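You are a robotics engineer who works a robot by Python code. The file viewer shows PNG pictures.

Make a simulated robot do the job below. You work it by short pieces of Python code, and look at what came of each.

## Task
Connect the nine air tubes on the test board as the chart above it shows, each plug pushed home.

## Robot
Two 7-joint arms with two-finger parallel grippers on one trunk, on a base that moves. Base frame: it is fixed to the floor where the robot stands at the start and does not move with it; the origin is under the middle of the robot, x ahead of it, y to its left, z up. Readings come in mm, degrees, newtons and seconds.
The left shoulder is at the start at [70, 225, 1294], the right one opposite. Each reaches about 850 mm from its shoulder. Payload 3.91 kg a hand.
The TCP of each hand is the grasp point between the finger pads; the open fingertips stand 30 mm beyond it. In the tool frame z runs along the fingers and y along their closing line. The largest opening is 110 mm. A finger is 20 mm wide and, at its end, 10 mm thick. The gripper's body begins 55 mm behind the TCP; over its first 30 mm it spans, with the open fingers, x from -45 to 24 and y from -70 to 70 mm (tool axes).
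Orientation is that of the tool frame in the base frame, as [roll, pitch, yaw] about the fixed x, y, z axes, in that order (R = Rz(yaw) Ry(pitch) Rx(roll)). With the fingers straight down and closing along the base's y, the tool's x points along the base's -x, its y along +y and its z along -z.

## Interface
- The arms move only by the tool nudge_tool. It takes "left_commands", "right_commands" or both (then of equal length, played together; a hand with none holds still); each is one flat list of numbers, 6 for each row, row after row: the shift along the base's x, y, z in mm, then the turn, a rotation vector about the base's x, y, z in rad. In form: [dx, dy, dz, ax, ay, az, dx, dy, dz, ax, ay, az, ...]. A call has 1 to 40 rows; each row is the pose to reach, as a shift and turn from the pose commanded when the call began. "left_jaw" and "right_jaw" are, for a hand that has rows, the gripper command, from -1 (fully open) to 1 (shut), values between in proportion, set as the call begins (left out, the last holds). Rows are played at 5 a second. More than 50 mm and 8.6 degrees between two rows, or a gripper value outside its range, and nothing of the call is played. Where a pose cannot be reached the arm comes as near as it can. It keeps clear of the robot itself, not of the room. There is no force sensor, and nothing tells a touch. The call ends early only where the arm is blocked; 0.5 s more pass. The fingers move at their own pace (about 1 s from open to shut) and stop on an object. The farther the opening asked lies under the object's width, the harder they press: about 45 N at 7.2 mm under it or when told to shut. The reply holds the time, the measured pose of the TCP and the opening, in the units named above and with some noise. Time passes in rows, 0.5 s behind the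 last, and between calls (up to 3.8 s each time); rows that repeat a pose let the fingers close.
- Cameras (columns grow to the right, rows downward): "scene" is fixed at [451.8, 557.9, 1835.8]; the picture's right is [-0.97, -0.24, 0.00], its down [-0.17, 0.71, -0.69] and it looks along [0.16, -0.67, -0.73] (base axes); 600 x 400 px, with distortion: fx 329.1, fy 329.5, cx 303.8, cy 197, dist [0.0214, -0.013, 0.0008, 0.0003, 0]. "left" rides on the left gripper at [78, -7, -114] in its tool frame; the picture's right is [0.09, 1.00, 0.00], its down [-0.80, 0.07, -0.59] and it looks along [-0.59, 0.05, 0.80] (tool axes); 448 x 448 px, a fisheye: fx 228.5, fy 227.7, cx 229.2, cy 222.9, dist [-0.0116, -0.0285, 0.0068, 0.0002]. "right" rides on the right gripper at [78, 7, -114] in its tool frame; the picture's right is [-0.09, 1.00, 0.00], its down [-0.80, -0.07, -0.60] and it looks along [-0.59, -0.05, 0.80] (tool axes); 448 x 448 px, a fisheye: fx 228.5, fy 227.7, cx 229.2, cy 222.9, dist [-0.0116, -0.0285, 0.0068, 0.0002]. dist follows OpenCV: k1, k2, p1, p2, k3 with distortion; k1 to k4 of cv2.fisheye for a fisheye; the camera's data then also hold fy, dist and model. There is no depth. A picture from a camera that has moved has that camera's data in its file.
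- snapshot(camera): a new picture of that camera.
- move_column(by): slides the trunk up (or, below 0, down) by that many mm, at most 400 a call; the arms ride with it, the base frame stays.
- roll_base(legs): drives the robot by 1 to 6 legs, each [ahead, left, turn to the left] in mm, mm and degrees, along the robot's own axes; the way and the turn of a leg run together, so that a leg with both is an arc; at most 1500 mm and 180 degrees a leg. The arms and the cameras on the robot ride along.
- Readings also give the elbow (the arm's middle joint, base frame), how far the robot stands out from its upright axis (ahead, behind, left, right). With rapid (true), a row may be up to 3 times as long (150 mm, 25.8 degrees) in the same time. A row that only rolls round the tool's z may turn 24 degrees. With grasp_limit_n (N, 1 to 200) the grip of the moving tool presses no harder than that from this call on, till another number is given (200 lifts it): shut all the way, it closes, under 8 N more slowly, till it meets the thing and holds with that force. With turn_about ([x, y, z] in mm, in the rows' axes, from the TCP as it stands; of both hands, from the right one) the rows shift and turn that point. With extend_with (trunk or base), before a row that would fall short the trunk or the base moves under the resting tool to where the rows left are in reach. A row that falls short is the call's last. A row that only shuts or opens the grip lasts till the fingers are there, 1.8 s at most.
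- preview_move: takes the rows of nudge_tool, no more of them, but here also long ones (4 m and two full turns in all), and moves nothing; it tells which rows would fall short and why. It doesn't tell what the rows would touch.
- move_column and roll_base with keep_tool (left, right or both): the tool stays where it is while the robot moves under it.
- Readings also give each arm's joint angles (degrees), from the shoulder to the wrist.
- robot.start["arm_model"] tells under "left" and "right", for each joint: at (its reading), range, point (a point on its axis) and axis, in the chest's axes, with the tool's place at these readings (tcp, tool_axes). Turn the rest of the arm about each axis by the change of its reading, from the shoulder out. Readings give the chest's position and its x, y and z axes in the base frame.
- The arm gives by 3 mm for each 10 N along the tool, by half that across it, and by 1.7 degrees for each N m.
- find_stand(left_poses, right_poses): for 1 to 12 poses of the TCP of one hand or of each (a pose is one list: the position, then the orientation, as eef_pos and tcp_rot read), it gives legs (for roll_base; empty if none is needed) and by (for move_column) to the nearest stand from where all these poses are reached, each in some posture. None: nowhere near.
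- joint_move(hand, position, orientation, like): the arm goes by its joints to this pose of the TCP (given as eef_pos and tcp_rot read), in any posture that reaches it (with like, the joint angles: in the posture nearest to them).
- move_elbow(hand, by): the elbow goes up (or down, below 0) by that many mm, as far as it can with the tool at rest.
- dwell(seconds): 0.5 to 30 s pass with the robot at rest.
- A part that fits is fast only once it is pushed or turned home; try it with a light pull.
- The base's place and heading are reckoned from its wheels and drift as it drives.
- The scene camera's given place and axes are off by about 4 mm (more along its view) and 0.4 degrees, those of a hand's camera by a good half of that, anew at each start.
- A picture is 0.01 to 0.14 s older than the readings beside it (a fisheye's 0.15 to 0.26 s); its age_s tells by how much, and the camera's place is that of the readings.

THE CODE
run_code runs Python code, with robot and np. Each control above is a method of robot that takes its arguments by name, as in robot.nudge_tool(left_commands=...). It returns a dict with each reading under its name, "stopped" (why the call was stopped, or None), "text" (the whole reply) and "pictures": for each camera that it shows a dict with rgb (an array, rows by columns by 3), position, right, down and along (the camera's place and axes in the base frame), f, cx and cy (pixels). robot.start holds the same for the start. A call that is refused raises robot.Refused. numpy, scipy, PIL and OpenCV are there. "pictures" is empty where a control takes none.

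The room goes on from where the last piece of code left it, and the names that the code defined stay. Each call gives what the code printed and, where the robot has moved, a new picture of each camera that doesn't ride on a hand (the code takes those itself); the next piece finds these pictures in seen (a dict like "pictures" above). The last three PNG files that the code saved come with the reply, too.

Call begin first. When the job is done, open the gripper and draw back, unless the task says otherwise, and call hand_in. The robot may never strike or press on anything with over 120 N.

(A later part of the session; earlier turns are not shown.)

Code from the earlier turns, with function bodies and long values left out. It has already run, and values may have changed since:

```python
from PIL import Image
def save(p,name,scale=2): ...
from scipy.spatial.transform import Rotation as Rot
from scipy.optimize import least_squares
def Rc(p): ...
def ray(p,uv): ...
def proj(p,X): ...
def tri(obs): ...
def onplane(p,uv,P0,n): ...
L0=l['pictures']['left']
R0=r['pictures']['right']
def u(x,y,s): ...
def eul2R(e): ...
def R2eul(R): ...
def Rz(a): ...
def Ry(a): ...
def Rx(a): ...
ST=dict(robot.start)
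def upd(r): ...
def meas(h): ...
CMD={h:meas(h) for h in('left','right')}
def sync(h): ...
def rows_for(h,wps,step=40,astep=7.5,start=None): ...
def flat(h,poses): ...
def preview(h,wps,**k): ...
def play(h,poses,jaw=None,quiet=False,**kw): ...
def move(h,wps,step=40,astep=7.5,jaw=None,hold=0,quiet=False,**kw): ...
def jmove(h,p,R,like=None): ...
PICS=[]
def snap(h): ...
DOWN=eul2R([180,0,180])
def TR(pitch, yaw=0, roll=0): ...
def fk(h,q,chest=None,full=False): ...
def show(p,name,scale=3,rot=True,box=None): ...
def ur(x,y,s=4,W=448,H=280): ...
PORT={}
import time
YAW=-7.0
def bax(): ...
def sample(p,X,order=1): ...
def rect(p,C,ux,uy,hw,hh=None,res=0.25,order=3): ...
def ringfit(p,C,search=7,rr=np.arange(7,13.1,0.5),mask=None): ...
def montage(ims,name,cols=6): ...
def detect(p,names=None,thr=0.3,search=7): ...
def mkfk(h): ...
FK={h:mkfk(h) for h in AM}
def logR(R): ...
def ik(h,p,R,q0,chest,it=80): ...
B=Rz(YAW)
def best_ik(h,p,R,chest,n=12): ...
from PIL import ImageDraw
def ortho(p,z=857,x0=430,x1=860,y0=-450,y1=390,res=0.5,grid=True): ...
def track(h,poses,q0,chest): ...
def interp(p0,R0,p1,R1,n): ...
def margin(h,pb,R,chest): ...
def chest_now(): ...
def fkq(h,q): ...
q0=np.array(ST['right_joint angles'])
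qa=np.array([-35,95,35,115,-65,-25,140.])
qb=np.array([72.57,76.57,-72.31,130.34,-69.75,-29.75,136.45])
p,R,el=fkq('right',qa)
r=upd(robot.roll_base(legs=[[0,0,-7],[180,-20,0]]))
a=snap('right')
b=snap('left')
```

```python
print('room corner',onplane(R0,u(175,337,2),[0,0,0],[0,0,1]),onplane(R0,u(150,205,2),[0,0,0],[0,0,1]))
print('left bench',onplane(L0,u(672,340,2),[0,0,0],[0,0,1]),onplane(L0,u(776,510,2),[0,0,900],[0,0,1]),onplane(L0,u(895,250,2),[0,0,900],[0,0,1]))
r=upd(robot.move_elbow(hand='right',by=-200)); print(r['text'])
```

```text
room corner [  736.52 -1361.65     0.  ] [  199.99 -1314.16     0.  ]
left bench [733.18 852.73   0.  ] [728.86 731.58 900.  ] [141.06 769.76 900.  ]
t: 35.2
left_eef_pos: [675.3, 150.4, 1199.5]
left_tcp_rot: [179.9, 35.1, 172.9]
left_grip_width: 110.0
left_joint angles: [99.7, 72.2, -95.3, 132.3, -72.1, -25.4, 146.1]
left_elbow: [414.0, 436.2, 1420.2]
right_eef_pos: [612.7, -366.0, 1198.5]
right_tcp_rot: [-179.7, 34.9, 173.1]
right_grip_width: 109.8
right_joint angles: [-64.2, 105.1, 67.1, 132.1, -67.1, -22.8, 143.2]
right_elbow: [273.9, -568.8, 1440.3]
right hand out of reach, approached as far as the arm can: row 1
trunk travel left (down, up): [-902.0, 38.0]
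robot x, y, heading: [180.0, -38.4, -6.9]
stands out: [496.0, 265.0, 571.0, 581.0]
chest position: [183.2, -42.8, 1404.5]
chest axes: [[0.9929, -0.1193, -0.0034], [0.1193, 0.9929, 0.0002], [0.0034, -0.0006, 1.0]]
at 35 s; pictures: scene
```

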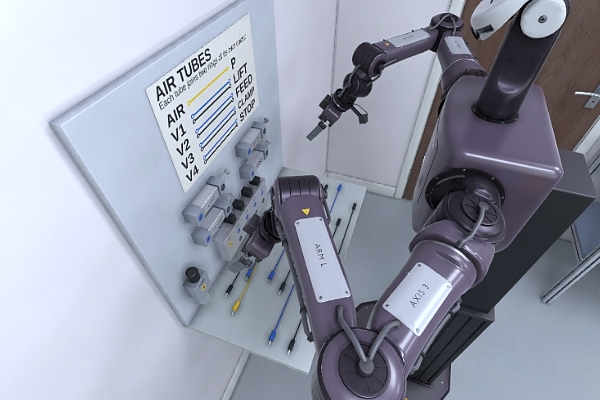

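```python
sync('right')
q0=np.array(ST['right_joint angles'])
qc=np.array([-5,55,0,120,-50,-60,125.])
for s in np.linspace(0,1,6):
    p,R,el=fkq('right',q0+(qc-q0)*s); print(B.T@p,B.T@el,R[:,2])
```

```text
[ 650.74 -287.82 1201.95] [ 344.8  -528.73 1439.56] [ 0.57 -0.07 -0.82]
[ 663.31 -365.04 1206.36] [ 296.04 -541.41 1421.51] [ 0.62 -0.22 -0.75]
[ 662.27 -421.08 1195.6 ] [ 258.22 -544.13 1385.13] [ 0.63 -0.32 -0.71]
[ 659.65 -445.75 1169.39] [ 237.65 -536.38 1336.06] [ 0.62 -0.37 -0.69]
[ 665.72 -433.29 1135.93] [ 238.03 -518.14 1282.04] [ 0.61 -0.38 -0.7 ]
[ 684.04 -383.69 1108.59] [ 259.71 -489.97 1231.71] [ 0.62 -0.34 -0.71]
at 35 s; pictures: none, as the robot has not moved
```

```python
p,R,el=fkq('right',qc); jmove('right',p,R,like=qc)
print(ST['chest position'],ST['right_elbow'])
```

```text
right jmove None [ 632.6 -462.3 1108.9] [0.42 1.89 0.31] [ 0.14  0.31 -0.16] [-5.1, 53.2, 0.9, 120.3, -51.1, -61.1, 124.3]
[182.1, -42.9, 1406.3] [196.4, -511.4, 1225.3]
at 38 s; pictures: scene
```

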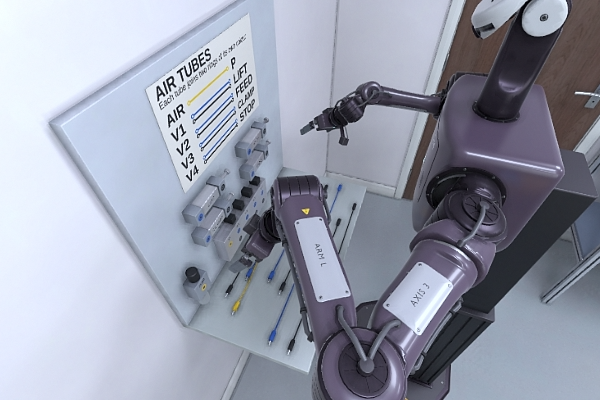

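```python
B=Rz(YAW)
def W(*a): return B@np.array(a[0] if len(a)==1 else a,float)
def Bc(p): return B.T@np.array(p,float)
def safe_move(h,wps,**k):
    t=preview(h,wps)
    if 'every row' not in t: print('PREVIEW',t); return False
    move(h,wps,**k); return True
CR=[]
safe_move('left',[(W(600,300,1200),TR(35))],hold=2)
for pb,R in [((680,-150,1080),TR(40,10)),((680,-60,1030),TR(35,0)),((680,-30,1050),TR(40,35)),((670,-100,1180),TR(55,0,-35)),((680,-130,1200),TR(45,-25,0)),((650,-80,1100),TR(50,0,35)),((690,-120,1170),TR(30,0))]:
    if safe_move('right',[(W(pb),R)],hold=3):
        p=snap('right'); CR.append(p)
montage([np.array(Image.fromarray(p['rgb']).rotate(180)) for p in CR],'m.png',4)
```

```text
left t 39.4 pos [ 630.8  225.7 1201.8] err [-1.29  1.06  1.8 ] aerr [-0.02 -0.2  -0.2 ] grip 110.0 q [98.9, 95.6, -93.2, 140.1, -68.1, -20.3, 130.1]
right t 42.0 pos [ 656.7 -230.7 1080.3] err [0.05 1.05 0.3 ] aerr [-0.08 -0.    0.14] grip 109.8 q [17.9, 40.0, -33.5, 119.0, -51.3, -62.4, 89.9]
right t 43.3 pos [ 668.8 -142.6 1029.3] err [ 1.18 -0.18 -0.7 ] aerr [-0.02 -0.2   0.1 ] grip 109.8 q [25.8, 24.7, -51.2, 105.2, -36.5, -77.4, 90.9]
right t 45.1 pos [ 672.2 -112.1 1049.8] err [ 0.92  0.55 -0.2 ] aerr [ 0.04  0.25 -0.27] grip 109.8 q [32.7, 33.4, -54.1, 108.0, -44.1, -49.2, 75.6]
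right t 46.7 pos [ 652.6 -180.6 1177.8] err [-0.22  0.31 -2.2 ] aerr [0.02 0.22 0.17] grip 109.8 q [29.9, 32.3, -43.0, 127.7, -59.5, -85.6, 76.1]
right t 49.0 pos [ 659.2 -214.1 1200.4] err [ 0.11 -2.2   0.4 ] aerr [-0.07  0.28 -0.21] grip 109.8 q [22.7, 13.9, -31.3, 121.5, -37.5, -112.2, 88.9]
right t 50.9 pos [ 635.4 -158.6 1099.5] err [-0.01  0.02 -0.5 ] aerr [-0.26 -0.04  0.05] grip 109.8 q [44.6, 40.6, -74.9, 123.2, -29.8, -81.5, 143.0]
right t 54.6 pos [ 669.9 -203.8 1171.6] err [-0.33 -0.6   1.6 ] aerr [-0.16  0.12 -0.1 ] grip 109.8 q [12.9, 2.5, -18.8, 120.0, -14.5, -103.4, 33.0]
at 55 s; pictures: scene, m.png
```

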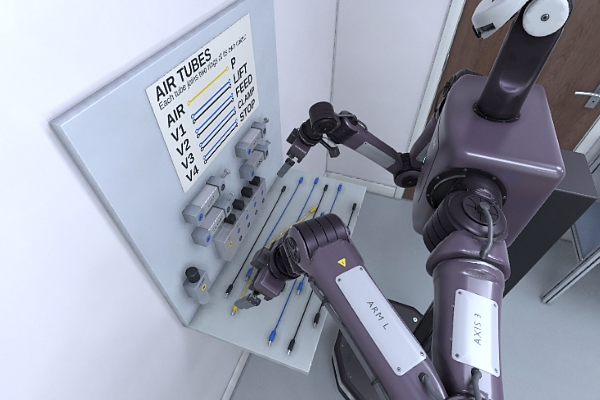

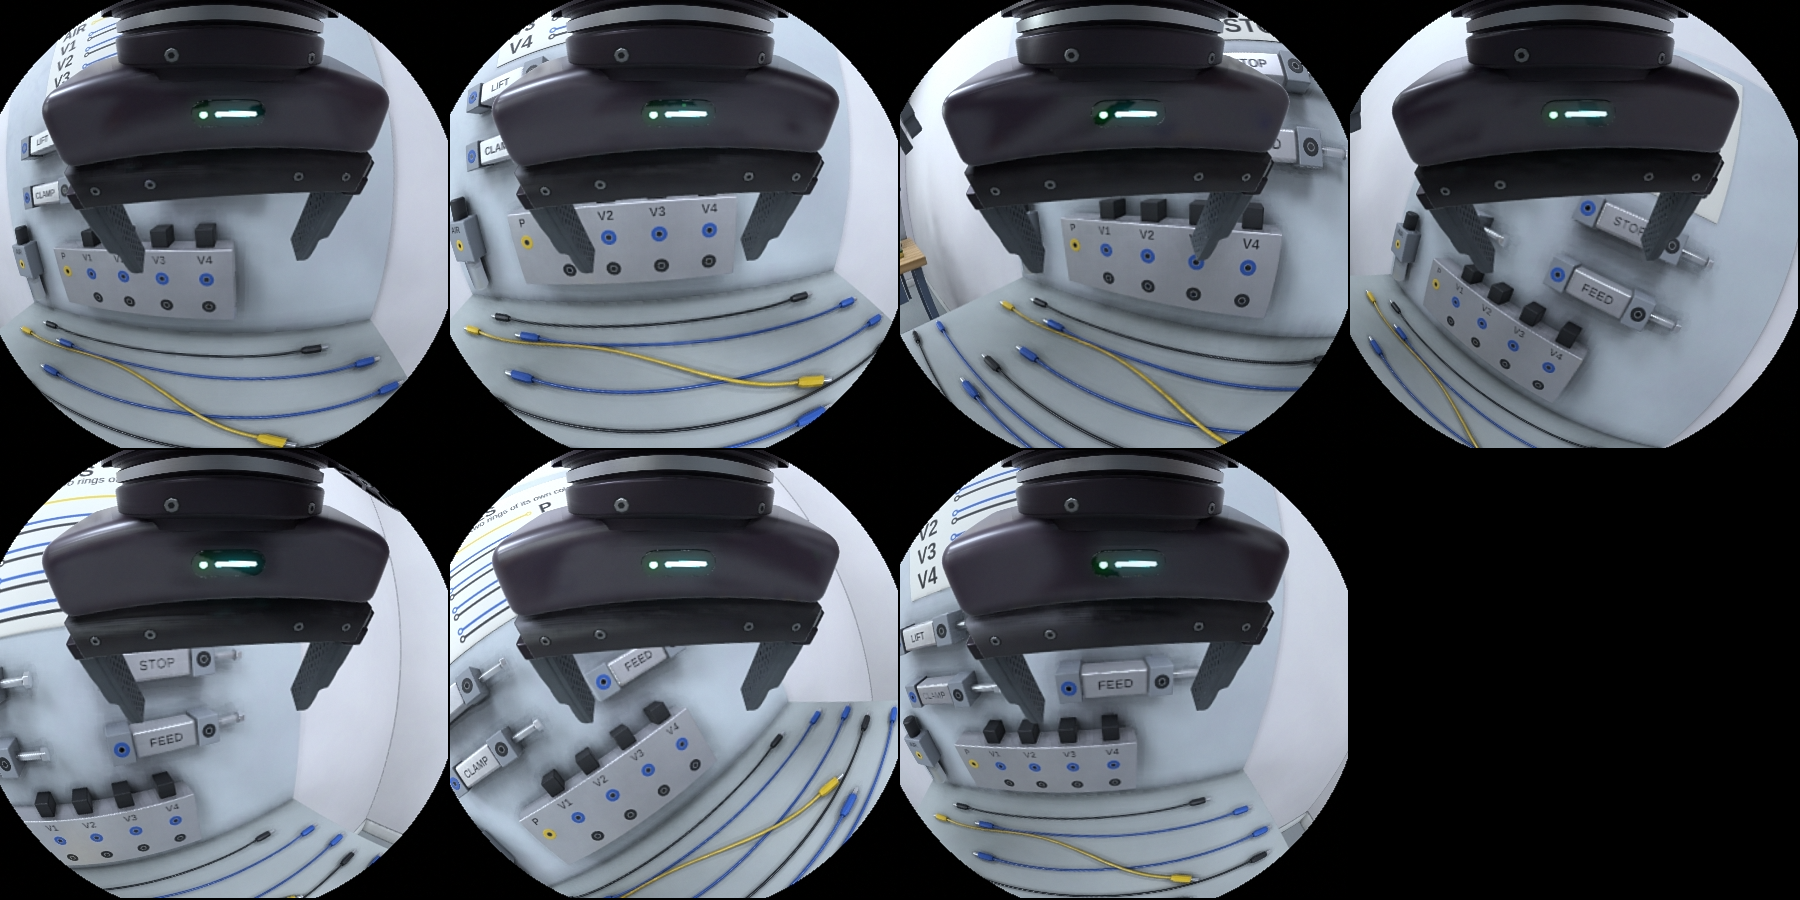

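```python
safe_move('right',[(W(600,-330,1150),TR(30))],hold=1)
CL=[]
for pb,R in [((680,200,1080),TR(40,-10)),((680,90,1030),TR(35,0)),((680,30,1050),TR(40,-35)),((670,130,1180),TR(55,0,30)),((680,150,1200),TR(45,25,0)),((650,100,1100),TR(50,0,-35)),((690,150,1170),TR(30,0)),((700,260,1030),TR(30,0))]:
    if safe_move('left',[(W(pb),R)],hold=3):
        p=snap('left'); CL.append(p)
montage([np.array(Image.fromarray(p['rgb']).rotate(180)) for p in CL],'m.png',4)
t0=time.time()
for p in CR+CL:
    p['det']=detect(p,search=9); print(p['id'],p['h'],len(p['det']),np.mean([Bc(v[2]-PORT[k]) for k,v in p['det'].items()],0),np.std([Bc(v[2]-PORT[k]) for k,v in p['det'].items()],0))
print(time.time()-t0)
```

```text
PREVIEW right hand would fall short: row 2, 3, 4, 5, 6 (row 2: the arm would meet the robot's body; short by 19.0 mm and 0.0 degrees; another posture of the arm reaches the last pose; with extend_with the robot looks for a place from which the rows are in reach)
left t 56.5 pos [ 697.4  117.5 1082.3] err [-1.91  1.86  2.3 ] aerr [-0.19  0.16 -0.09] grip 110.0 q [83.6, 69.4, -108.5, 122.7, -32.5, -37.0, 113.5]
left t 58.1 pos [ 683.9    7.3 1029.7] err [-2.    0.84 -0.3 ] aerr [-0.12 -0.29 -0.26] grip 110.0 q [75.7, 38.9, -102.7, 110.3, -54.6, -50.0, 148.6]
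left t 59.7 pos [ 676.3  -49.8 1050.9] err [-2.29  3.29  0.9 ] aerr [-0.2  -0.22 -0.2 ] grip 110.0 q [81.1, 43.8, -111.3, 112.8, -25.7, -32.8, 103.7]
left t 61.9 pos [ 678.2   49.5 1180.9] err [-2.65  2.12  0.9 ] aerr [ 0.    0.3  -0.25] grip 110.0 q [93.6, 51.0, -103.6, 133.2, -65.9, -59.6, 132.0]
left t 67.1 pos [ 693.6   67.1 1199.5] err [ 0.39  1.09 -0.5 ] aerr [ 0.04  0.12 -0.03] grip 110.0 q [18.2, 25.3, -27.9, 127.9, -20.0, -105.3, 72.9]
left t 68.8 pos [ 656.9   20.  1102.4] err [-0.44 -0.04  2.4 ] aerr [0.11 0.05 0.05] grip 110.0 q [35.7, 53.1, -71.0, 128.9, -3.2, -74.3, 116.6]
left t 72.3 pos [ 700.7   64.4 1171.3] err [-2.44 -0.39  1.3 ] aerr [-0.36 -0.06 -0.  ] grip 110.0 q [80.2, 49.2, -77.7, 117.8, -84.3, -31.1, 154.0]
left t 73.9 pos [ 724.5  172.6 1029. ] err [-1.97 -0.15 -1.  ] aerr [-0.37 -0.16 -0.  ] grip 110.0 q [66.0, 66.0, -90.0, 108.4, -44.0, -33.0, 117.9]
8 right 8 [ 0.   -1.29 -2.72] [0.   0.6  0.29]
9 right 7 [-0.   -0.59 -1.46] [0.   0.25 0.39]
10 right 7 [ 0.    0.31 -2.06] [0.   0.55 0.32]
11 right 11 [ 0.   -1.15 -0.62] [0.   0.24 0.24]
12 right 10 [-0.   -0.42 -3.32] [0.  0.8 1.1]
13 right 12 [-0.    2.19 -1.91] [0.   0.48 0.65]
14 right 11 [ 0.   -1.85 -2.63] [0.   0.55 0.6 ]
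15 left 9 [ 0.   -1.97  1.19] [0.   0.88 0.27]
16 left 8 [ 0.   -1.1   0.94] [0.   0.23 0.36]
17 left 8 [ 0.   -2.49  0.95] [0.   0.25 0.37]
18 left 13 [ 0.   -3.83 -2.96] [0.   0.82 0.96]
19 left 12 [0.   1.98 0.69] [0.   0.28 0.6 ]
20 left 13 [ 0.   -0.41  2.21] [0.   0.39 0.31]
21 left 12 [-0.   -2.74  0.1 ] [0.   0.55 0.54]
22 left 7 [ 0.   -2.12  1.26] [0.   1.33 0.22]
21.664812088012695
at 74 s; pictures: scene, m.png
```

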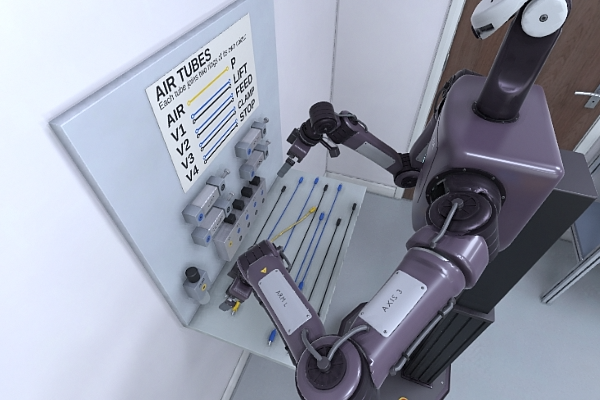

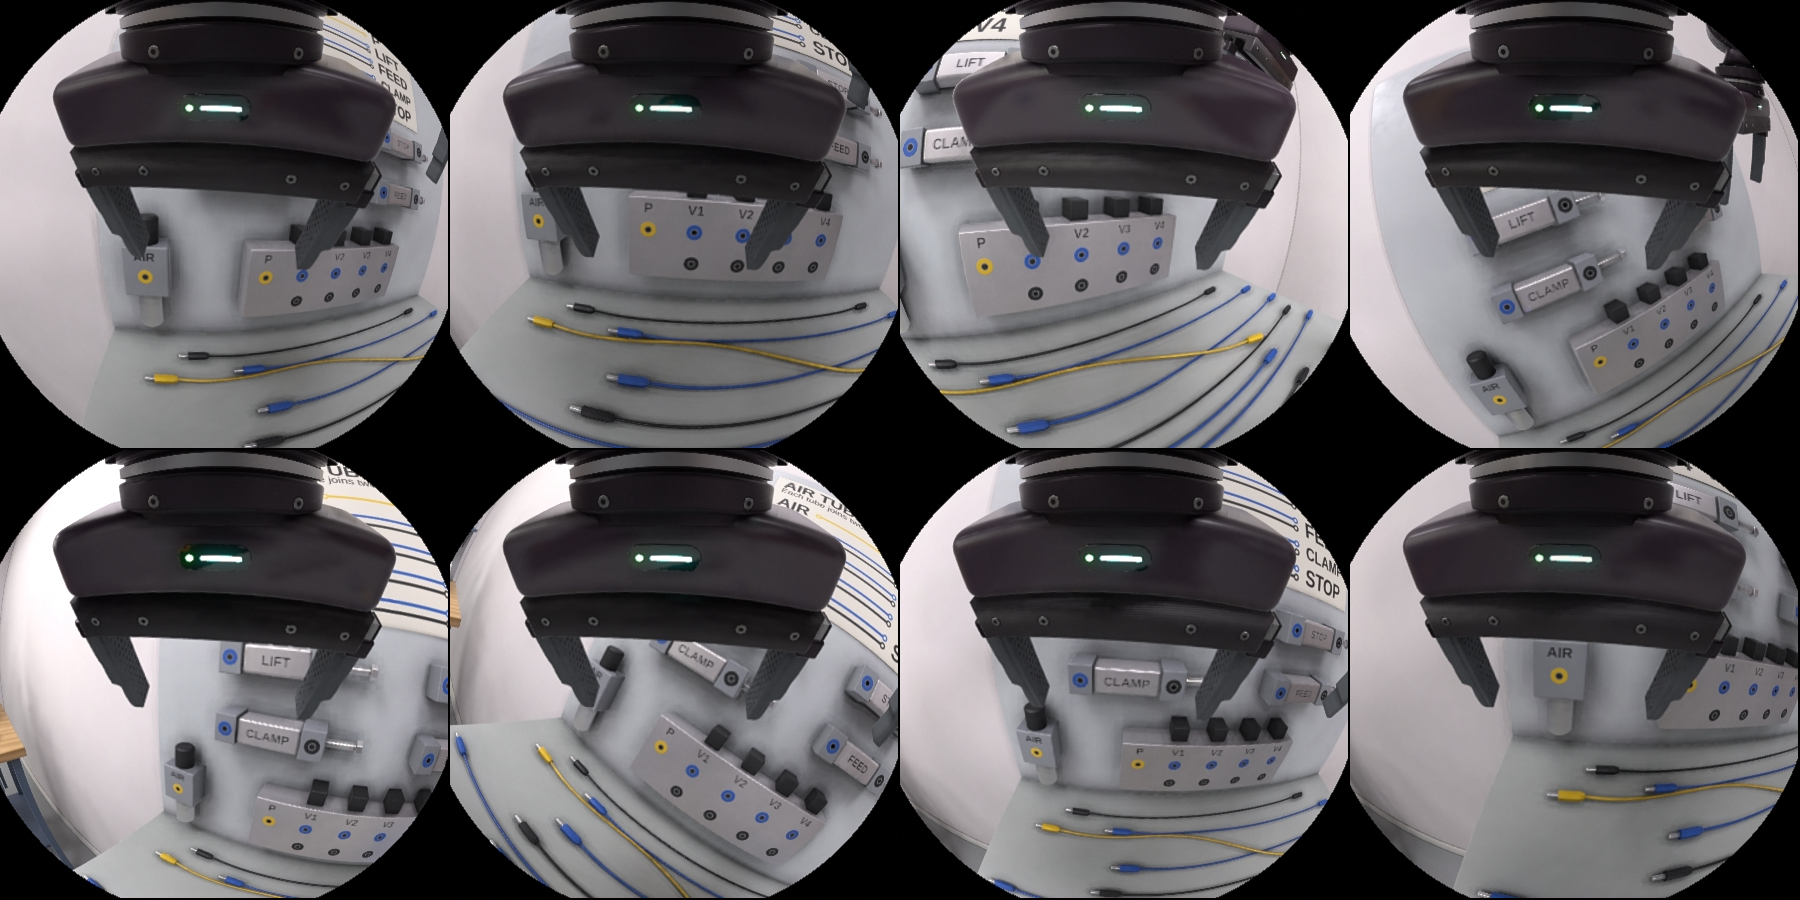

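```python
for i in range(6):
    upd(robot.dwell(seconds=0.5)); print(ST['t'],meas('left')[0]-CMD['left'][0],meas('right')[0]-CMD['right'][0],ST['chest position'],ST['left_tcp_rot'])
for p in (CR[0],CR[3],CL[0],CL[3]):
    tp,tR=p['tcp']; print(p['h'],tR.T@(p['position']-tp),(tR.T@Rc(p)).round(3).tolist())
def corr(p,d):  # d: 6 numbers, camera-frame shift and turn
    q=dict(p); R=Rc(p); q['position']=p['position']+R@d[:3]
    R2=R@Rot.from_rotvec(np.radians(d[3:6])).as_matrix(); q['right'],q['down'],q['along']=R2.T; return q
names=list(PORT)
def BA(views,sp=0.7,sa=0.1):
    nv=len(views)
    def unpack(x): return x[:54].reshape(18,3),{'left':x[54:60],'right':x[60:66]},x[66:].reshape(nv,6)
    def res(x):
        P,he,dv=unpack(x); r=[]
        for i,p in enumerate(views):
            q=corr(corr(p,he[p['h']]),dv[i]); ks=list(p['det'])
            r.append(((proj(q,P[[names.index(k) for k in ks]])-np.array([p['det'][k][0] for k in ks]))/0.15).ravel())
        n=sum(len(a) for a in r)
        r.append((dv/np.r_[[sp]*3,[sa]*3]).ravel()); r.append(x[54:66]/np.tile(np.r_[[2.5]*3,[.3]*3],2))
        return np.concatenate(r)
    x0=np.r_[np.array([PORT[k] for k in names]).ravel(),np.zeros(12+6*nv)]
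    o=least_squares(res,x0,loss='soft_l1'); P,he,dv=unpack(o.x)
    print('rms px',0.15*np.sqrt(np.mean(o.fun[:-6*nv-12]**2)))
    C=np.linalg.inv(o.jac.T@o.jac); print('sd he',np.sqrt(np.diag(C))[54:66])
    return P,he,dv
P,he,dv=BA(CR+CL,1.0,0.15)
print(he); print(dv)
for k,X in zip(names,P): print(k,Bc(X))
```

```text
74.4 [-1.77 -1.05 -1.8 ] [-0.83 -1.5   1.9 ] [183.2, -41.2, 1405.5] [-179.6, 30.4, 173.2]
74.9 [-1.67 -1.15 -1.7 ] [-0.83 -1.4   1.8 ] [183.2, -41.1, 1405.5] [-179.6, 30.4, 173.2]
75.4 [-1.67 -1.25 -1.7 ] [-0.83 -1.5   1.8 ] [183.2, -41.2, 1405.5] [-179.6, 30.4, 173.2]
76.0 [-1.67 -1.25 -1.7 ] [-0.83 -1.5   1.9 ] [183.2, -41.2, 1405.5] [-179.6, 30.4, 173.2]
76.5 [-1.67 -1.25 -1.7 ] [-0.83 -1.5   1.9 ] [183.2, -41.2, 1405.5] [-179.6, 30.4, 173.2]
77.0 [-1.67 -1.25 -1.7 ] [-0.83 -1.5   1.9 ] [183.2, -41.2, 1405.5] [-179.6, 30.4, 173.2]
right [  77.14    6.09 -113.83] [[-0.086, -0.802, -0.592], [0.996, -0.069, -0.051], [0.0, -0.594, 0.805]]
right [  76.13    6.24 -113.86] [[-0.086, -0.803, -0.59], [0.996, -0.069, -0.052], [0.001, -0.592, 0.806]]
left [  77.06   -6.22 -114.19] [[0.088, -0.802, -0.591], [0.996, 0.071, 0.052], [0.0, -0.593, 0.805]]
left [  78.66   -7.59 -114.26] [[0.087, -0.801, -0.593], [0.996, 0.07, 0.051], [0.001, -0.595, 0.804]]
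rms px 0.03278879658707979
code21:24: RuntimeWarning: invalid value encountered in sqrt
  C=np.linalg.inv(o.jac.T@o.jac); print('sd he',np.sqrt(np.diag(C))[54:66])
sd he [1.07 1.19 1.11 0.12 0.15 0.13 1.03 1.2  1.12 0.14 0.15 0.14]
{'left': array([ 1.97, -0.95, -0.67, -0.05, -0.02, -0.01]), 'right': array([ 1.31,  0.8 , -0.79, -0.25,  0.11, -0.09])}
[[ 1.11  0.24  0.12 -0.04  0.02  0.07]
 [-0.21 -0.4  -0.15  0.03 -0.01 -0.06]
 [-0.58 -0.11  0.39 -0.03 -0.04  0.04]
 [-0.23  0.06 -0.93 -0.04  0.02  0.04]
 [ 0.37  0.07  0.58  0.05 -0.01  0.03]
 [-1.34  0.58 -0.07 -0.07 -0.   -0.16]
 [ 1.47 -0.27 -0.21  0.06  0.05 -0.02]
 [-0.17 -0.16 -0.15  0.   -0.02  0.03]
 [-0.68  0.09  0.18 -0.03  0.04  0.02]
 [-0.02 -0.14 -0.08  0.04  0.05 -0.06]
 [ 0.41  0.16  1.43 -0.09  0.15 -0.04]
 [-2.22 -0.32 -0.77  0.02 -0.1  -0.02]
 [ 0.3   0.03  0.87  0.04 -0.08  0.05]
 [ 1.07  0.2  -0.28 -0.01 -0.01  0.01]
 [ 0.6  -0.01 -0.88  0.01 -0.02  0.01]]
LIFTb [ 770.43  187.92 1208.18]
LIFTk [ 800.8    92.05 1205.88]
CLAMPb [ 800.66  201.83 1115.65]
CLAMPk [ 800.82   91.92 1116.18]
STOPb [ 801.78  -67.56 1206.15]
STOPk [ 861.23 -203.91 1201.22]
FEEDb [ 802.18  -67.68 1116.33]
FEEDk [ 803.19 -177.3  1116.5 ]
AIR [799.56 276.66 986.36]
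P [800.77 121.83 986.53]
V1b [801.3   66.78 986.29]
V2b [801.88   6.9  986.33]
V3b [802.37 -53.03 986.41]
V4b [ 802.92 -112.92  986.44]
V1k [801.34  66.76 944.34]
V2k [801.87   6.85 944.42]
V3k [802.38 -53.04 944.52]
V4k [ 802.92 -112.89  944.59]
at 77 s; pictures: scene
```

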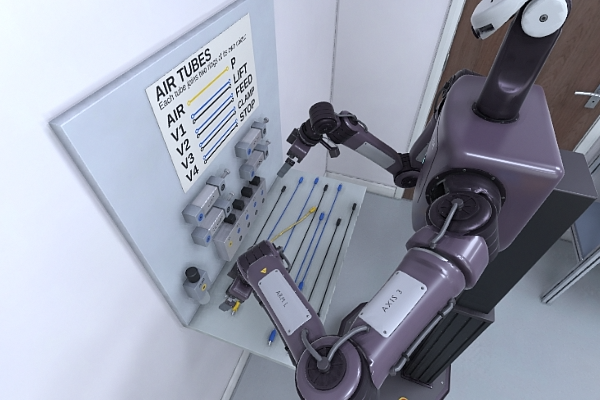

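```python
for k,X in zip(names,P):
    if k not in('LIFTb','STOPk'): PORT[k]=X.copy()
PORT['LIFTb']=PORT['CLAMPb']+[0,0,90]; PORT['STOPk']=PORT['FEEDk']+[0,0,90]
def settle(maxn=6):
    prev=np.r_[meas('left')[0],meas('right')[0]]
    for i in range(maxn):
        upd(robot.dwell(seconds=0.5)); cur=np.r_[meas('left')[0],meas('right')[0]]
        if np.abs(cur-prev).max()<0.25 and i>=1: break
        prev=cur
def safe_move(h,wps,**k):
    t=preview(h,wps)
    if 'every row' not in t: print('PREVIEW',t); raise RuntimeError('unreachable')
    return move(h,wps,**k)
def try_move(h,wps,**k):
    t=preview(h,wps)
    if 'every row' not in t: print('PREVIEW',t); return False
    move(h,wps,**k); return True
C2=[]
def calv(h,lst):
    for pb,R in lst:
        if try_move(h,[(W(pb),R)],quiet=True):
            settle(); p=snap(h); C2.append(p)
r=upd(robot.move_elbow(hand='right',by=120)); print(ST['right_joint angles'],ST['right_elbow'])
safe_move('right',[(W(650,-330,1130),TR(30))])
calv('left',[((700,260,1010),TR(30,0)),((690,170,1080),TR(40,-25)),((720,90,1000),TR(30,0)),((690,60,1050),TR(40,-45)),((690,150,1200),TR(60,0,25)),((680,120,1080),TR(45,25,0)),((670,130,1100),TR(55,0,-40)),((720,150,1240),TR(35,0)),((680,200,1050),TR(15,0))])
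safe_move('left',[(W(620,330,1130),TR(30))])
calv('right',[((690,-180,1080),TR(40,25)),((720,-60,1000),TR(30,0)),((690,-50,1050),TR(40,45)),((690,-130,1200),TR(60,0,-25)),((680,-100,1080),TR(45,-25,0)),((670,-100,1100),TR(55,0,40)),((720,-130,1240),TR(35,0)),((680,-100,1050),TR(15,0))])
for p in C2: p['det']=detect(p,search=4.5)
print([len(p['det']) for p in C2])
P,he,dv=BA(C2,0.3,0.05)
print(he); print(dv)
for k,X in zip(names,P): print(k,Bc(X))
```

```text
[12.8, 2.4, -18.8, 120.3, -14.7, -103.6, 33.1] [305.1, -290.0, 1118.6]
PREVIEW right hand would fall short: row 2, 3, 4, 5, 6 (row 2: the arm would meet the robot's body; short by 24.0 mm and 0.0 degrees; another posture of the arm reaches the last pose; with extend_with the robot looks for a place from which the rows are in reach)
Traceback (most recent call last):
  File "code22", line 25, in <module>
    safe_move('right',[(W(650,-330,1130),TR(30))])
    ~~~~~~~~~^^^^^^^^^^^^^^^^^^^^^^^^^^^^^^^^^^^^^
  File "code22", line 13, in safe_move
    if 'every row' not in t: print('PREVIEW',t); raise RuntimeError('unreachable')
                                                 ^^^^^^^^^^^^^^^^^^^^^^^^^^^^^^^^^
RuntimeError: unreachable
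at 77 s; pictures: scene
```

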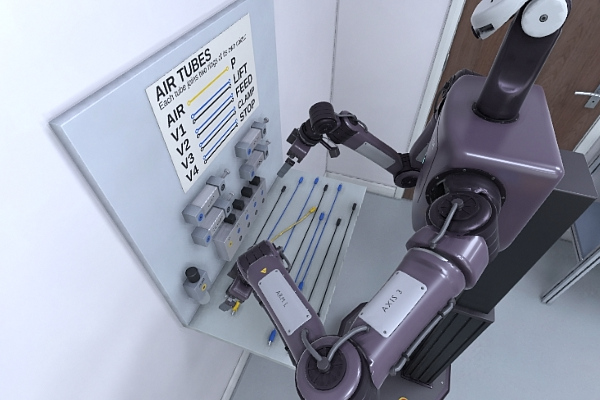

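```python
def jpath(h,q1,n=7):
    q0=np.array(ST[h+'_joint angles'])
    for s in np.linspace(0,1,n):
        p,R,el=fkq(h,q0+(q1-q0)*s); print('  tcp',Bc(p).round(),'z',Bc(R[:,2]),'elbow',Bc(el).round())
qq,e,m,el=ik('right',W(660,-330,1130),TR(30),[25,50,-30,115,-60,-50,110],chest_now(),14); print(qq,e,m)
jpath('right',qq)
```

```text
[ 21.63  68.27 -20.47 120.6  -75.58 -33.26 118.84] 1.7539383743083943e-13 8.422465391406234
  tcp [ 687. -121. 1172.] z [ 0.5  -0.   -0.87] elbow [ 339. -249. 1118.]
  tcp [ 717. -151. 1177.] z [ 0.66 -0.06 -0.75] elbow [ 345. -306. 1126.]
  tcp [ 734. -174. 1178.] z [ 0.76 -0.05 -0.65] elbow [ 347. -361. 1146.]
  tcp [ 738. -197. 1171.] z [ 0.78  0.   -0.62] elbow [ 346. -411. 1174.]
  tcp [ 726. -228. 1156.] z [ 0.75  0.05 -0.66] elbow [ 340. -455. 1211.]
  tcp [ 701. -272. 1140.] z [ 0.65  0.05 -0.76] elbow [ 330. -491. 1255.]
  tcp [ 660. -330. 1130.] z [ 0.5  -0.   -0.87] elbow [ 316. -519. 1304.]
at 77 s; pictures: none, as the robot has not moved
```

```python
safe_move('left',[(W(650,330,1130),TR(30))])
calv('right',[((690,-50,1050),TR(40,45)),((690,-180,1080),TR(40,25)),((720,-60,1000),TR(30,0)),((680,-100,1050),TR(15,0)),((670,-100,1100),TR(55,0,40)),((680,-100,1080),TR(45,-25,0)),((690,-130,1200),TR(60,15,-25)),((720,-130,1240),TR(40,10))])
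print(ST['right_joint angles'])
safe_move('right',[(W(690,-180,1100),TR(40,30)),(W(640,-330,1130),TR(35,25))])
calv('left',[((700,260,1010),TR(30,0)),((690,170,1080),TR(40,-25)),((720,90,1000),TR(30,0)),((690,60,1050),TR(40,-45)),((690,150,1200),TR(60,0,25)),((680,120,1080),TR(45,25,0)),((670,130,1100),TR(55,0,-40)),((720,150,1240),TR(35,0)),((680,200,1050),TR(15,0))])
for p in C2: p['det']=detect(p,search=4.5)
print([len(p['det']) for p in C2])
P,he,dv=BA(C2,0.3,0.05)
print(he); print(dv)
for k,X in zip(names,P): print(k,Bc(X))
```

```text
left t 78.8 pos [ 685.   248.6 1130.1] err [-0.37  0.27  0.1 ] aerr [-0.39 -0.36 -0.  ] grip 110.0 q [72.6, 87.0, -81.1, 122.7, -56.8, -21.6, 118.9]
[102.4, 44.3, -94.3, 117.8, -70.9, -25.8, 150.4]
right t 109.2 pos [ 594.2 -403.5 1133.6] err [-0.81  2.04  3.6 ] aerr [ 0.37 -0.09  0.33] grip 109.8 q [89.5, 92.0, -102.1, 125.2, -43.9, -10.0, 91.9]
[7, 7, 7, 6, 10, 8, 11, 8, 7, 7, 7, 8, 15, 9, 10, 8, 7]
rms px 0.04510045150029637
sd he [0.44 0.47 0.41 0.06 0.07 0.06 0.52 0.51 0.46 0.07 0.08 0.07]
{'left': array([ 2.12, -2.74, -0.91, -0.05,  0.12, -0.04]), 'right': array([ 0.77, -0.81, -1.54, -0.33,  0.26, -0.11])}
[[ 0.6  -0.2  -0.04  0.    0.04  0.05]
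 [-0.04  0.1  -0.05 -0.01  0.   -0.01]
 [-0.36  0.18 -0.16 -0.02 -0.02  0.01]
 [ 0.32  0.15  0.1  -0.02  0.02 -0.01]
 [-0.23 -0.64  0.05  0.05 -0.03 -0.04]
 [-0.01 -1.17  0.21  0.01 -0.   -0.05]
 [-0.16  1.58  0.04 -0.04 -0.02  0.  ]
 [ 0.14  0.04 -0.17  0.01  0.02  0.04]
 [ 0.05  0.28  0.17 -0.03  0.02 -0.04]
 [-0.07  0.61 -0.03 -0.08 -0.02 -0.01]
 [-0.15  0.14 -0.47 -0.01 -0.06  0.02]
 [ 0.09 -0.38  0.14  0.03  0.03 -0.  ]
 [ 0.28  0.22 -0.05  0.01  0.04  0.01]
 [-0.82 -0.31 -0.51  0.05 -0.09 -0.  ]
 [-0.15 -0.02  0.29 -0.02 -0.01 -0.01]
 [ 0.21 -0.67 -0.16  0.03 -0.    0.03]
 [ 0.15 -0.07  0.39  0.01  0.05  0.01]]
LIFTb [ 806.66  205.03 1202.61]
LIFTk [ 801.11   93.11 1205.19]
CLAMPb [ 800.19  203.17 1114.8 ]
CLAMPk [ 801.26   93.02 1114.95]
STOPb [ 803.23  -67.25 1205.23]
STOPk [ 827.77 -181.22 1197.56]
FEEDb [ 803.09  -67.45 1115.06]
FEEDk [ 804.14 -177.79 1115.11]
AIR [799.71 278.72 984.56]
P [801.27 123.   984.66]
V1b [801.74  67.7  984.61]
V2b [802.41   7.5  984.62]
V3b [803.09 -52.7  984.62]
V4b [ 803.58 -112.82  984.74]
V1k [801.82  67.62 942.48]
V2k [802.44   7.46 942.5 ]
V3k [803.01 -52.68 942.61]
V4k [ 803.54 -112.8   942.73]
at 136 s; pictures: scene
```

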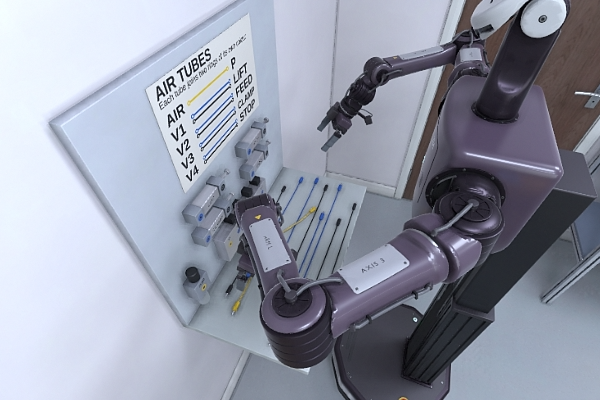

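```python
MOD={'P':(145,0),'AIR':(300,0)}
for i,y in enumerate((90,30,-30,-90)): MOD[f'V{i+1}b']=(y,0); MOD[f'V{i+1}k']=(y,-42)
for nm,y,z in [('CLAMP',225,130),('LIFT',225,220),('FEED',-45,130),('STOP',-45,220)]: MOD[nm+'b']=(y,z); MOD[nm+'k']=(y-110,z)
MODP={k:np.array([0,v[0],v[1]],float) for k,v in MOD.items()}
def BA2(views,sp,sa):
    nv=len(views)
    def res(x):
        he={'left':x[4:10],'right':x[10:16]}; dv=x[16:].reshape(nv,6); Rb=Rz(x[3]); r=[]
        for i,p in enumerate(views):
            q=corr(corr(p,he[p['h']]),dv[i]); ks=list(p['det'])
            r.append(((proj(q,np.array([MODP[k] for k in ks])@Rb.T+x[:3])-np.array([p['det'][k][0] for k in ks]))/0.08).ravel())
        r.append((dv/np.c_[np.tile(sp[:,None],3),np.tile(sa[:,None],3)]).ravel()); r.append(x[4:16]/np.tile(np.r_[[2.]*3,[.25]*3],2))
        return np.concatenate(r)
    o=least_squares(res,np.r_[W(802.7,-22.6,984.6),-6.4,np.zeros(12+6*nv)],loss='soft_l1',f_scale=2)
    print('rms px',0.08*np.sqrt(np.mean(o.fun[:-6*nv-12]**2)),'sd',np.sqrt(np.diag(np.linalg.inv(o.jac.T@o.jac)))[:16])
    return o.x
V=C2+CR+CL
x=BA2(V,np.r_[[.5]*len(C2),[1.2]*15],np.r_[[.06]*len(C2),[.12]*15])
print(x[:4],x[4:10],x[10:16]); print(x[16:].reshape(-1,6).std(0))
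HE={'left':x[4:10],'right':x[10:16]}; YAW=x[3]; B=Rz(YAW); ORG=x[:3]; print(Bc(ORG))
for k in MODP: PORT[k]=ORG+B@MODP[k]
def snap(h,st=True):
    if st: settle()
    r=robot.snapshot(camera=h); p=r['pictures'][h]
    if h!='scene':
        p=corr(p,HE[h]); p['tcp']=meas(h); p['cmd']=CMD[h]; p['grip']=ST[h+'_grip_width']
    p['h']=h; p['id']=len(PICS); PICS.append(p); return p
V=[corr(p,HE[p['h']]) for p in C2]
ortho(V[2],z=857).save('o1.png'); ortho(V[10],z=857).save('o2.png')
```

```text
rms px 0.04963926852696709 sd [0.35 0.33 0.47 0.05 0.35 0.46 0.4  0.03 0.05 0.02 0.36 0.47 0.41 0.03 0.05 0.03]
[ 793.45 -119.99  985.2    -6.49] [ 2.08 -2.32 -0.36 -0.03  0.01  0.01] [ 1.54 -0.32 -1.27 -0.24  0.15 -0.05]
[0.81 0.61 0.56 0.05 0.05 0.06]
[801.92 -29.57 985.2 ]
at 136 s; pictures: o1.png, o2.png
```

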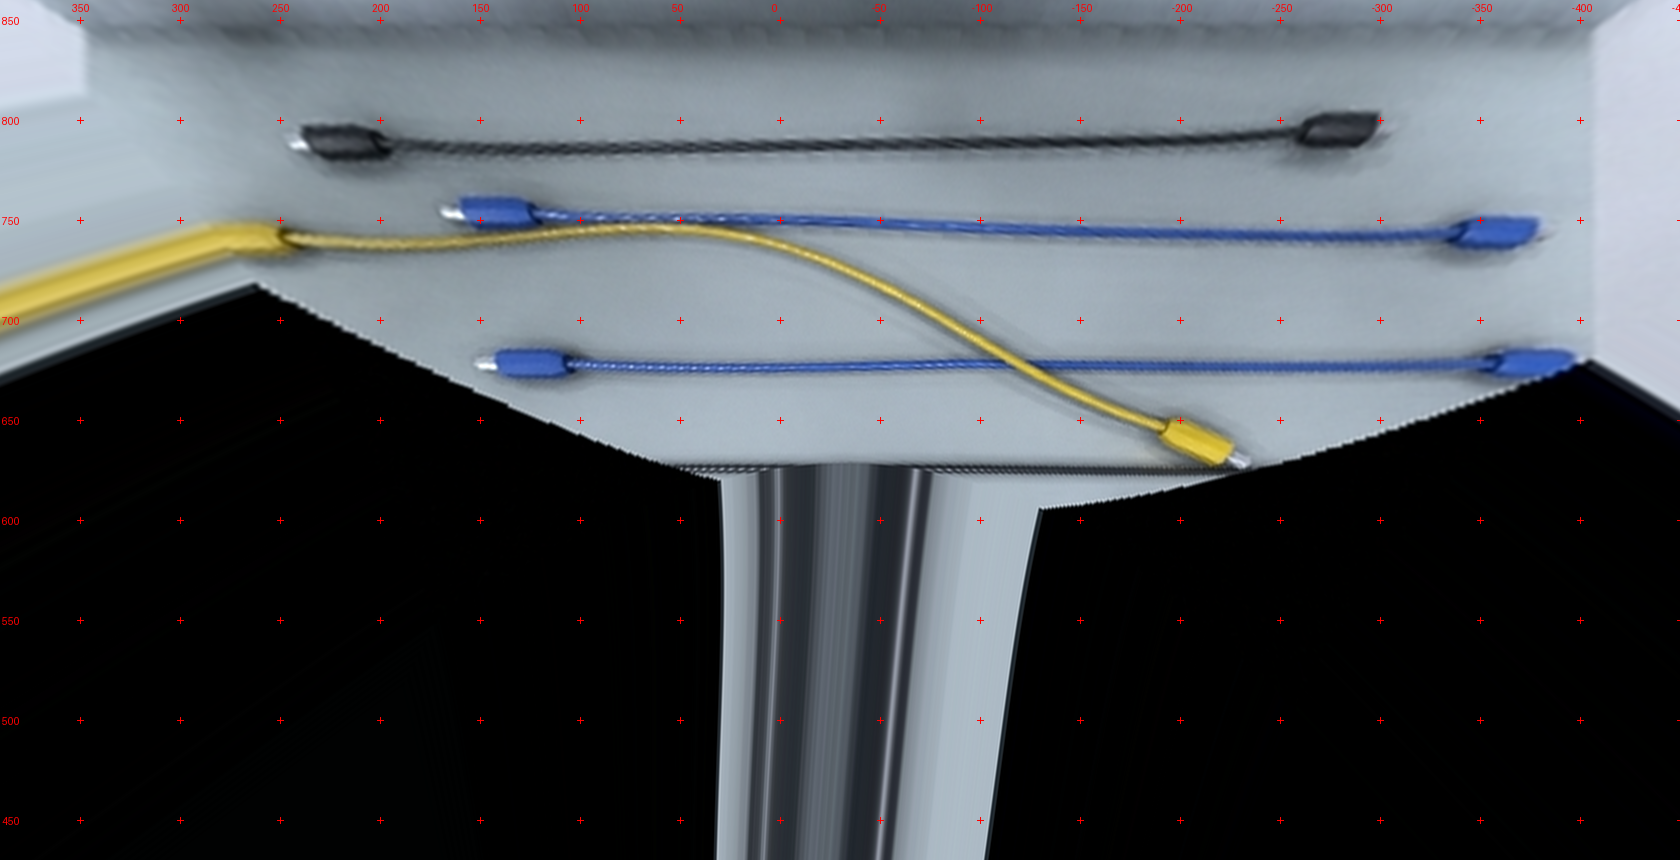

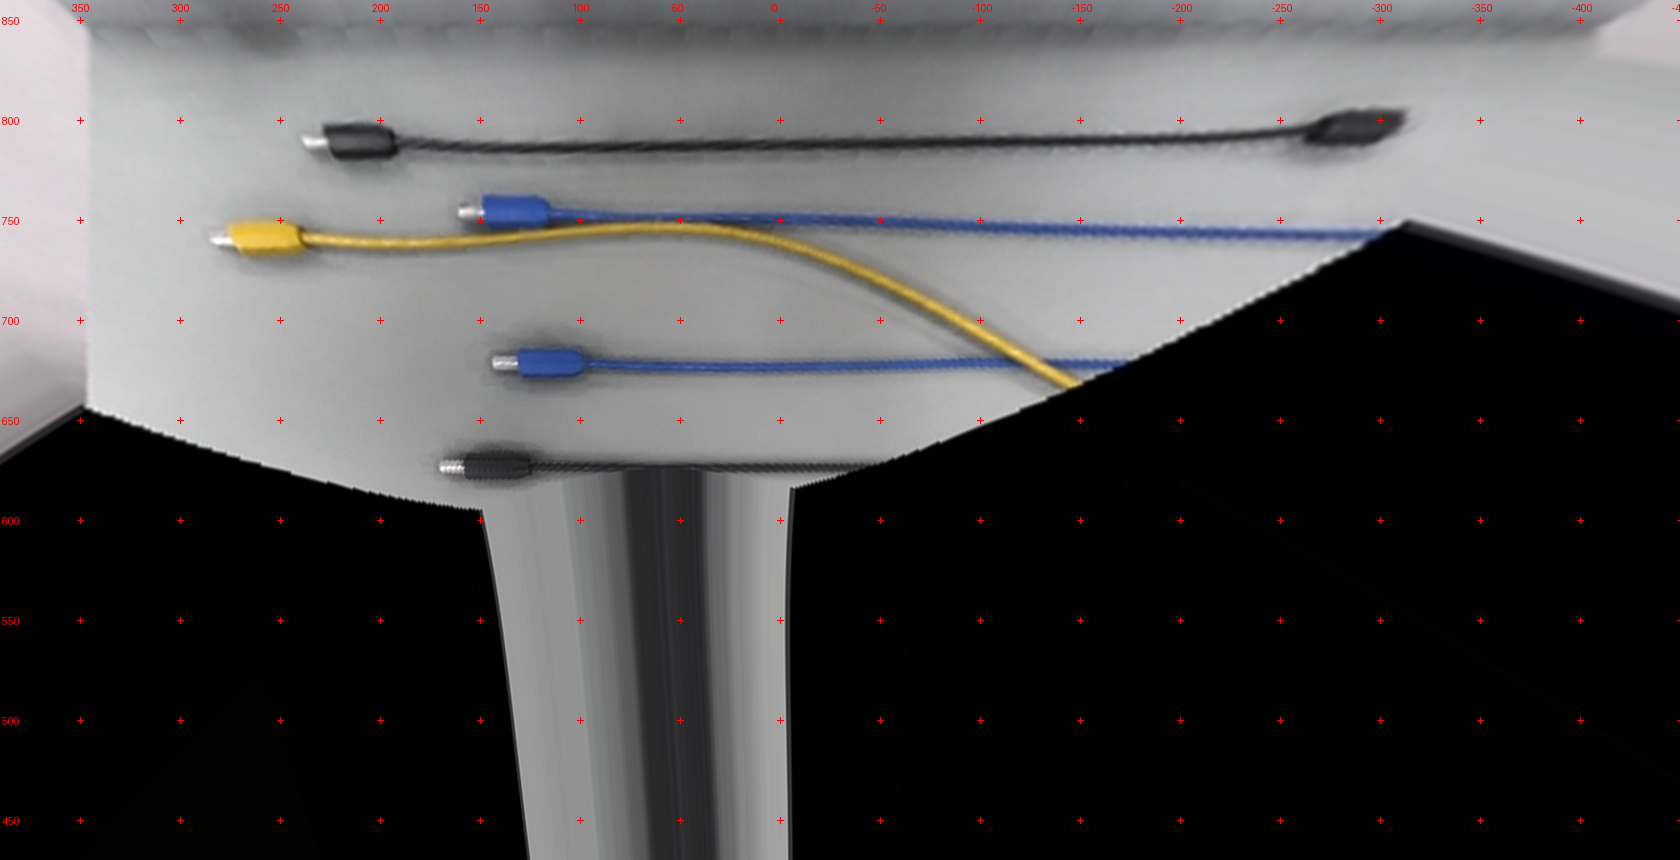

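```python
def crop(p,X,half=50,s=8,marks=None,rot=True):
    uv=proj(p,X); x0=int(round(uv[0]))-half; y0=int(round(uv[1]))-half
    im=Image.fromarray(p['rgb']).crop((x0,y0,x0+2*half,y0+2*half)).resize((2*half*s,2*half*s),Image.BICUBIC)
    if marks is not None:
        d=ImageDraw.Draw(im)
        for m in marks:
            q=(proj(p,np.array(m).reshape(-1,3))-[x0,y0]+.5)*s
            if len(q)==1: d.ellipse([q[0,0]-2,q[0,1]-2,q[0,0]+2,q[0,1]+2],fill=(255,0,0))
            else: d.line([tuple(t) for t in q],fill=(255,0,0))
    if rot: im=im.rotate(180)
    return np.array(im)
safe_move('left',[(W(700,180,930),TR(15,0))],jaw=-1); v1=snap('left')
safe_move('left',[(W(690,200,950),TR(20,45)),(W(678,130,925),TR(25,90))]); v2=snap('left')
show(v1,'l1.png',box=(0,0,448,280),scale=4); show(v2,'l2.png',box=(0,0,448,280),scale=4)
X=W(678,120,858)
montage([rect(v,X,-B[:,1],-B[:,0],40,20,res=.1) for v in (v1,v2)],'m.png',1)
print(Bc(v1['position']),Bc(v2['position']))
```

```text
left t 137.1 pos [713.7 100.6 932.5] err [-2.15  0.84  2.5 ] aerr [-0.23 -0.28 -0.17] grip 110.0 q [74.0, 42.0, -108.6, 88.8, -48.8, -21.9, 132.8]
left t 144.8 pos [685.9  53.9 924.2] err [-2.45  1.33 -0.8 ] aerr [ 0.32  0.15 -0.23] grip 110.0 q [20.0, 10.6, -36.3, 77.6, -8.0, -101.4, 128.4]
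[ 590.57  176.55 1021.65] [678.51  11.19 992.65]
at 146 s; pictures: scene, l1.png, l2.png, m.png
```

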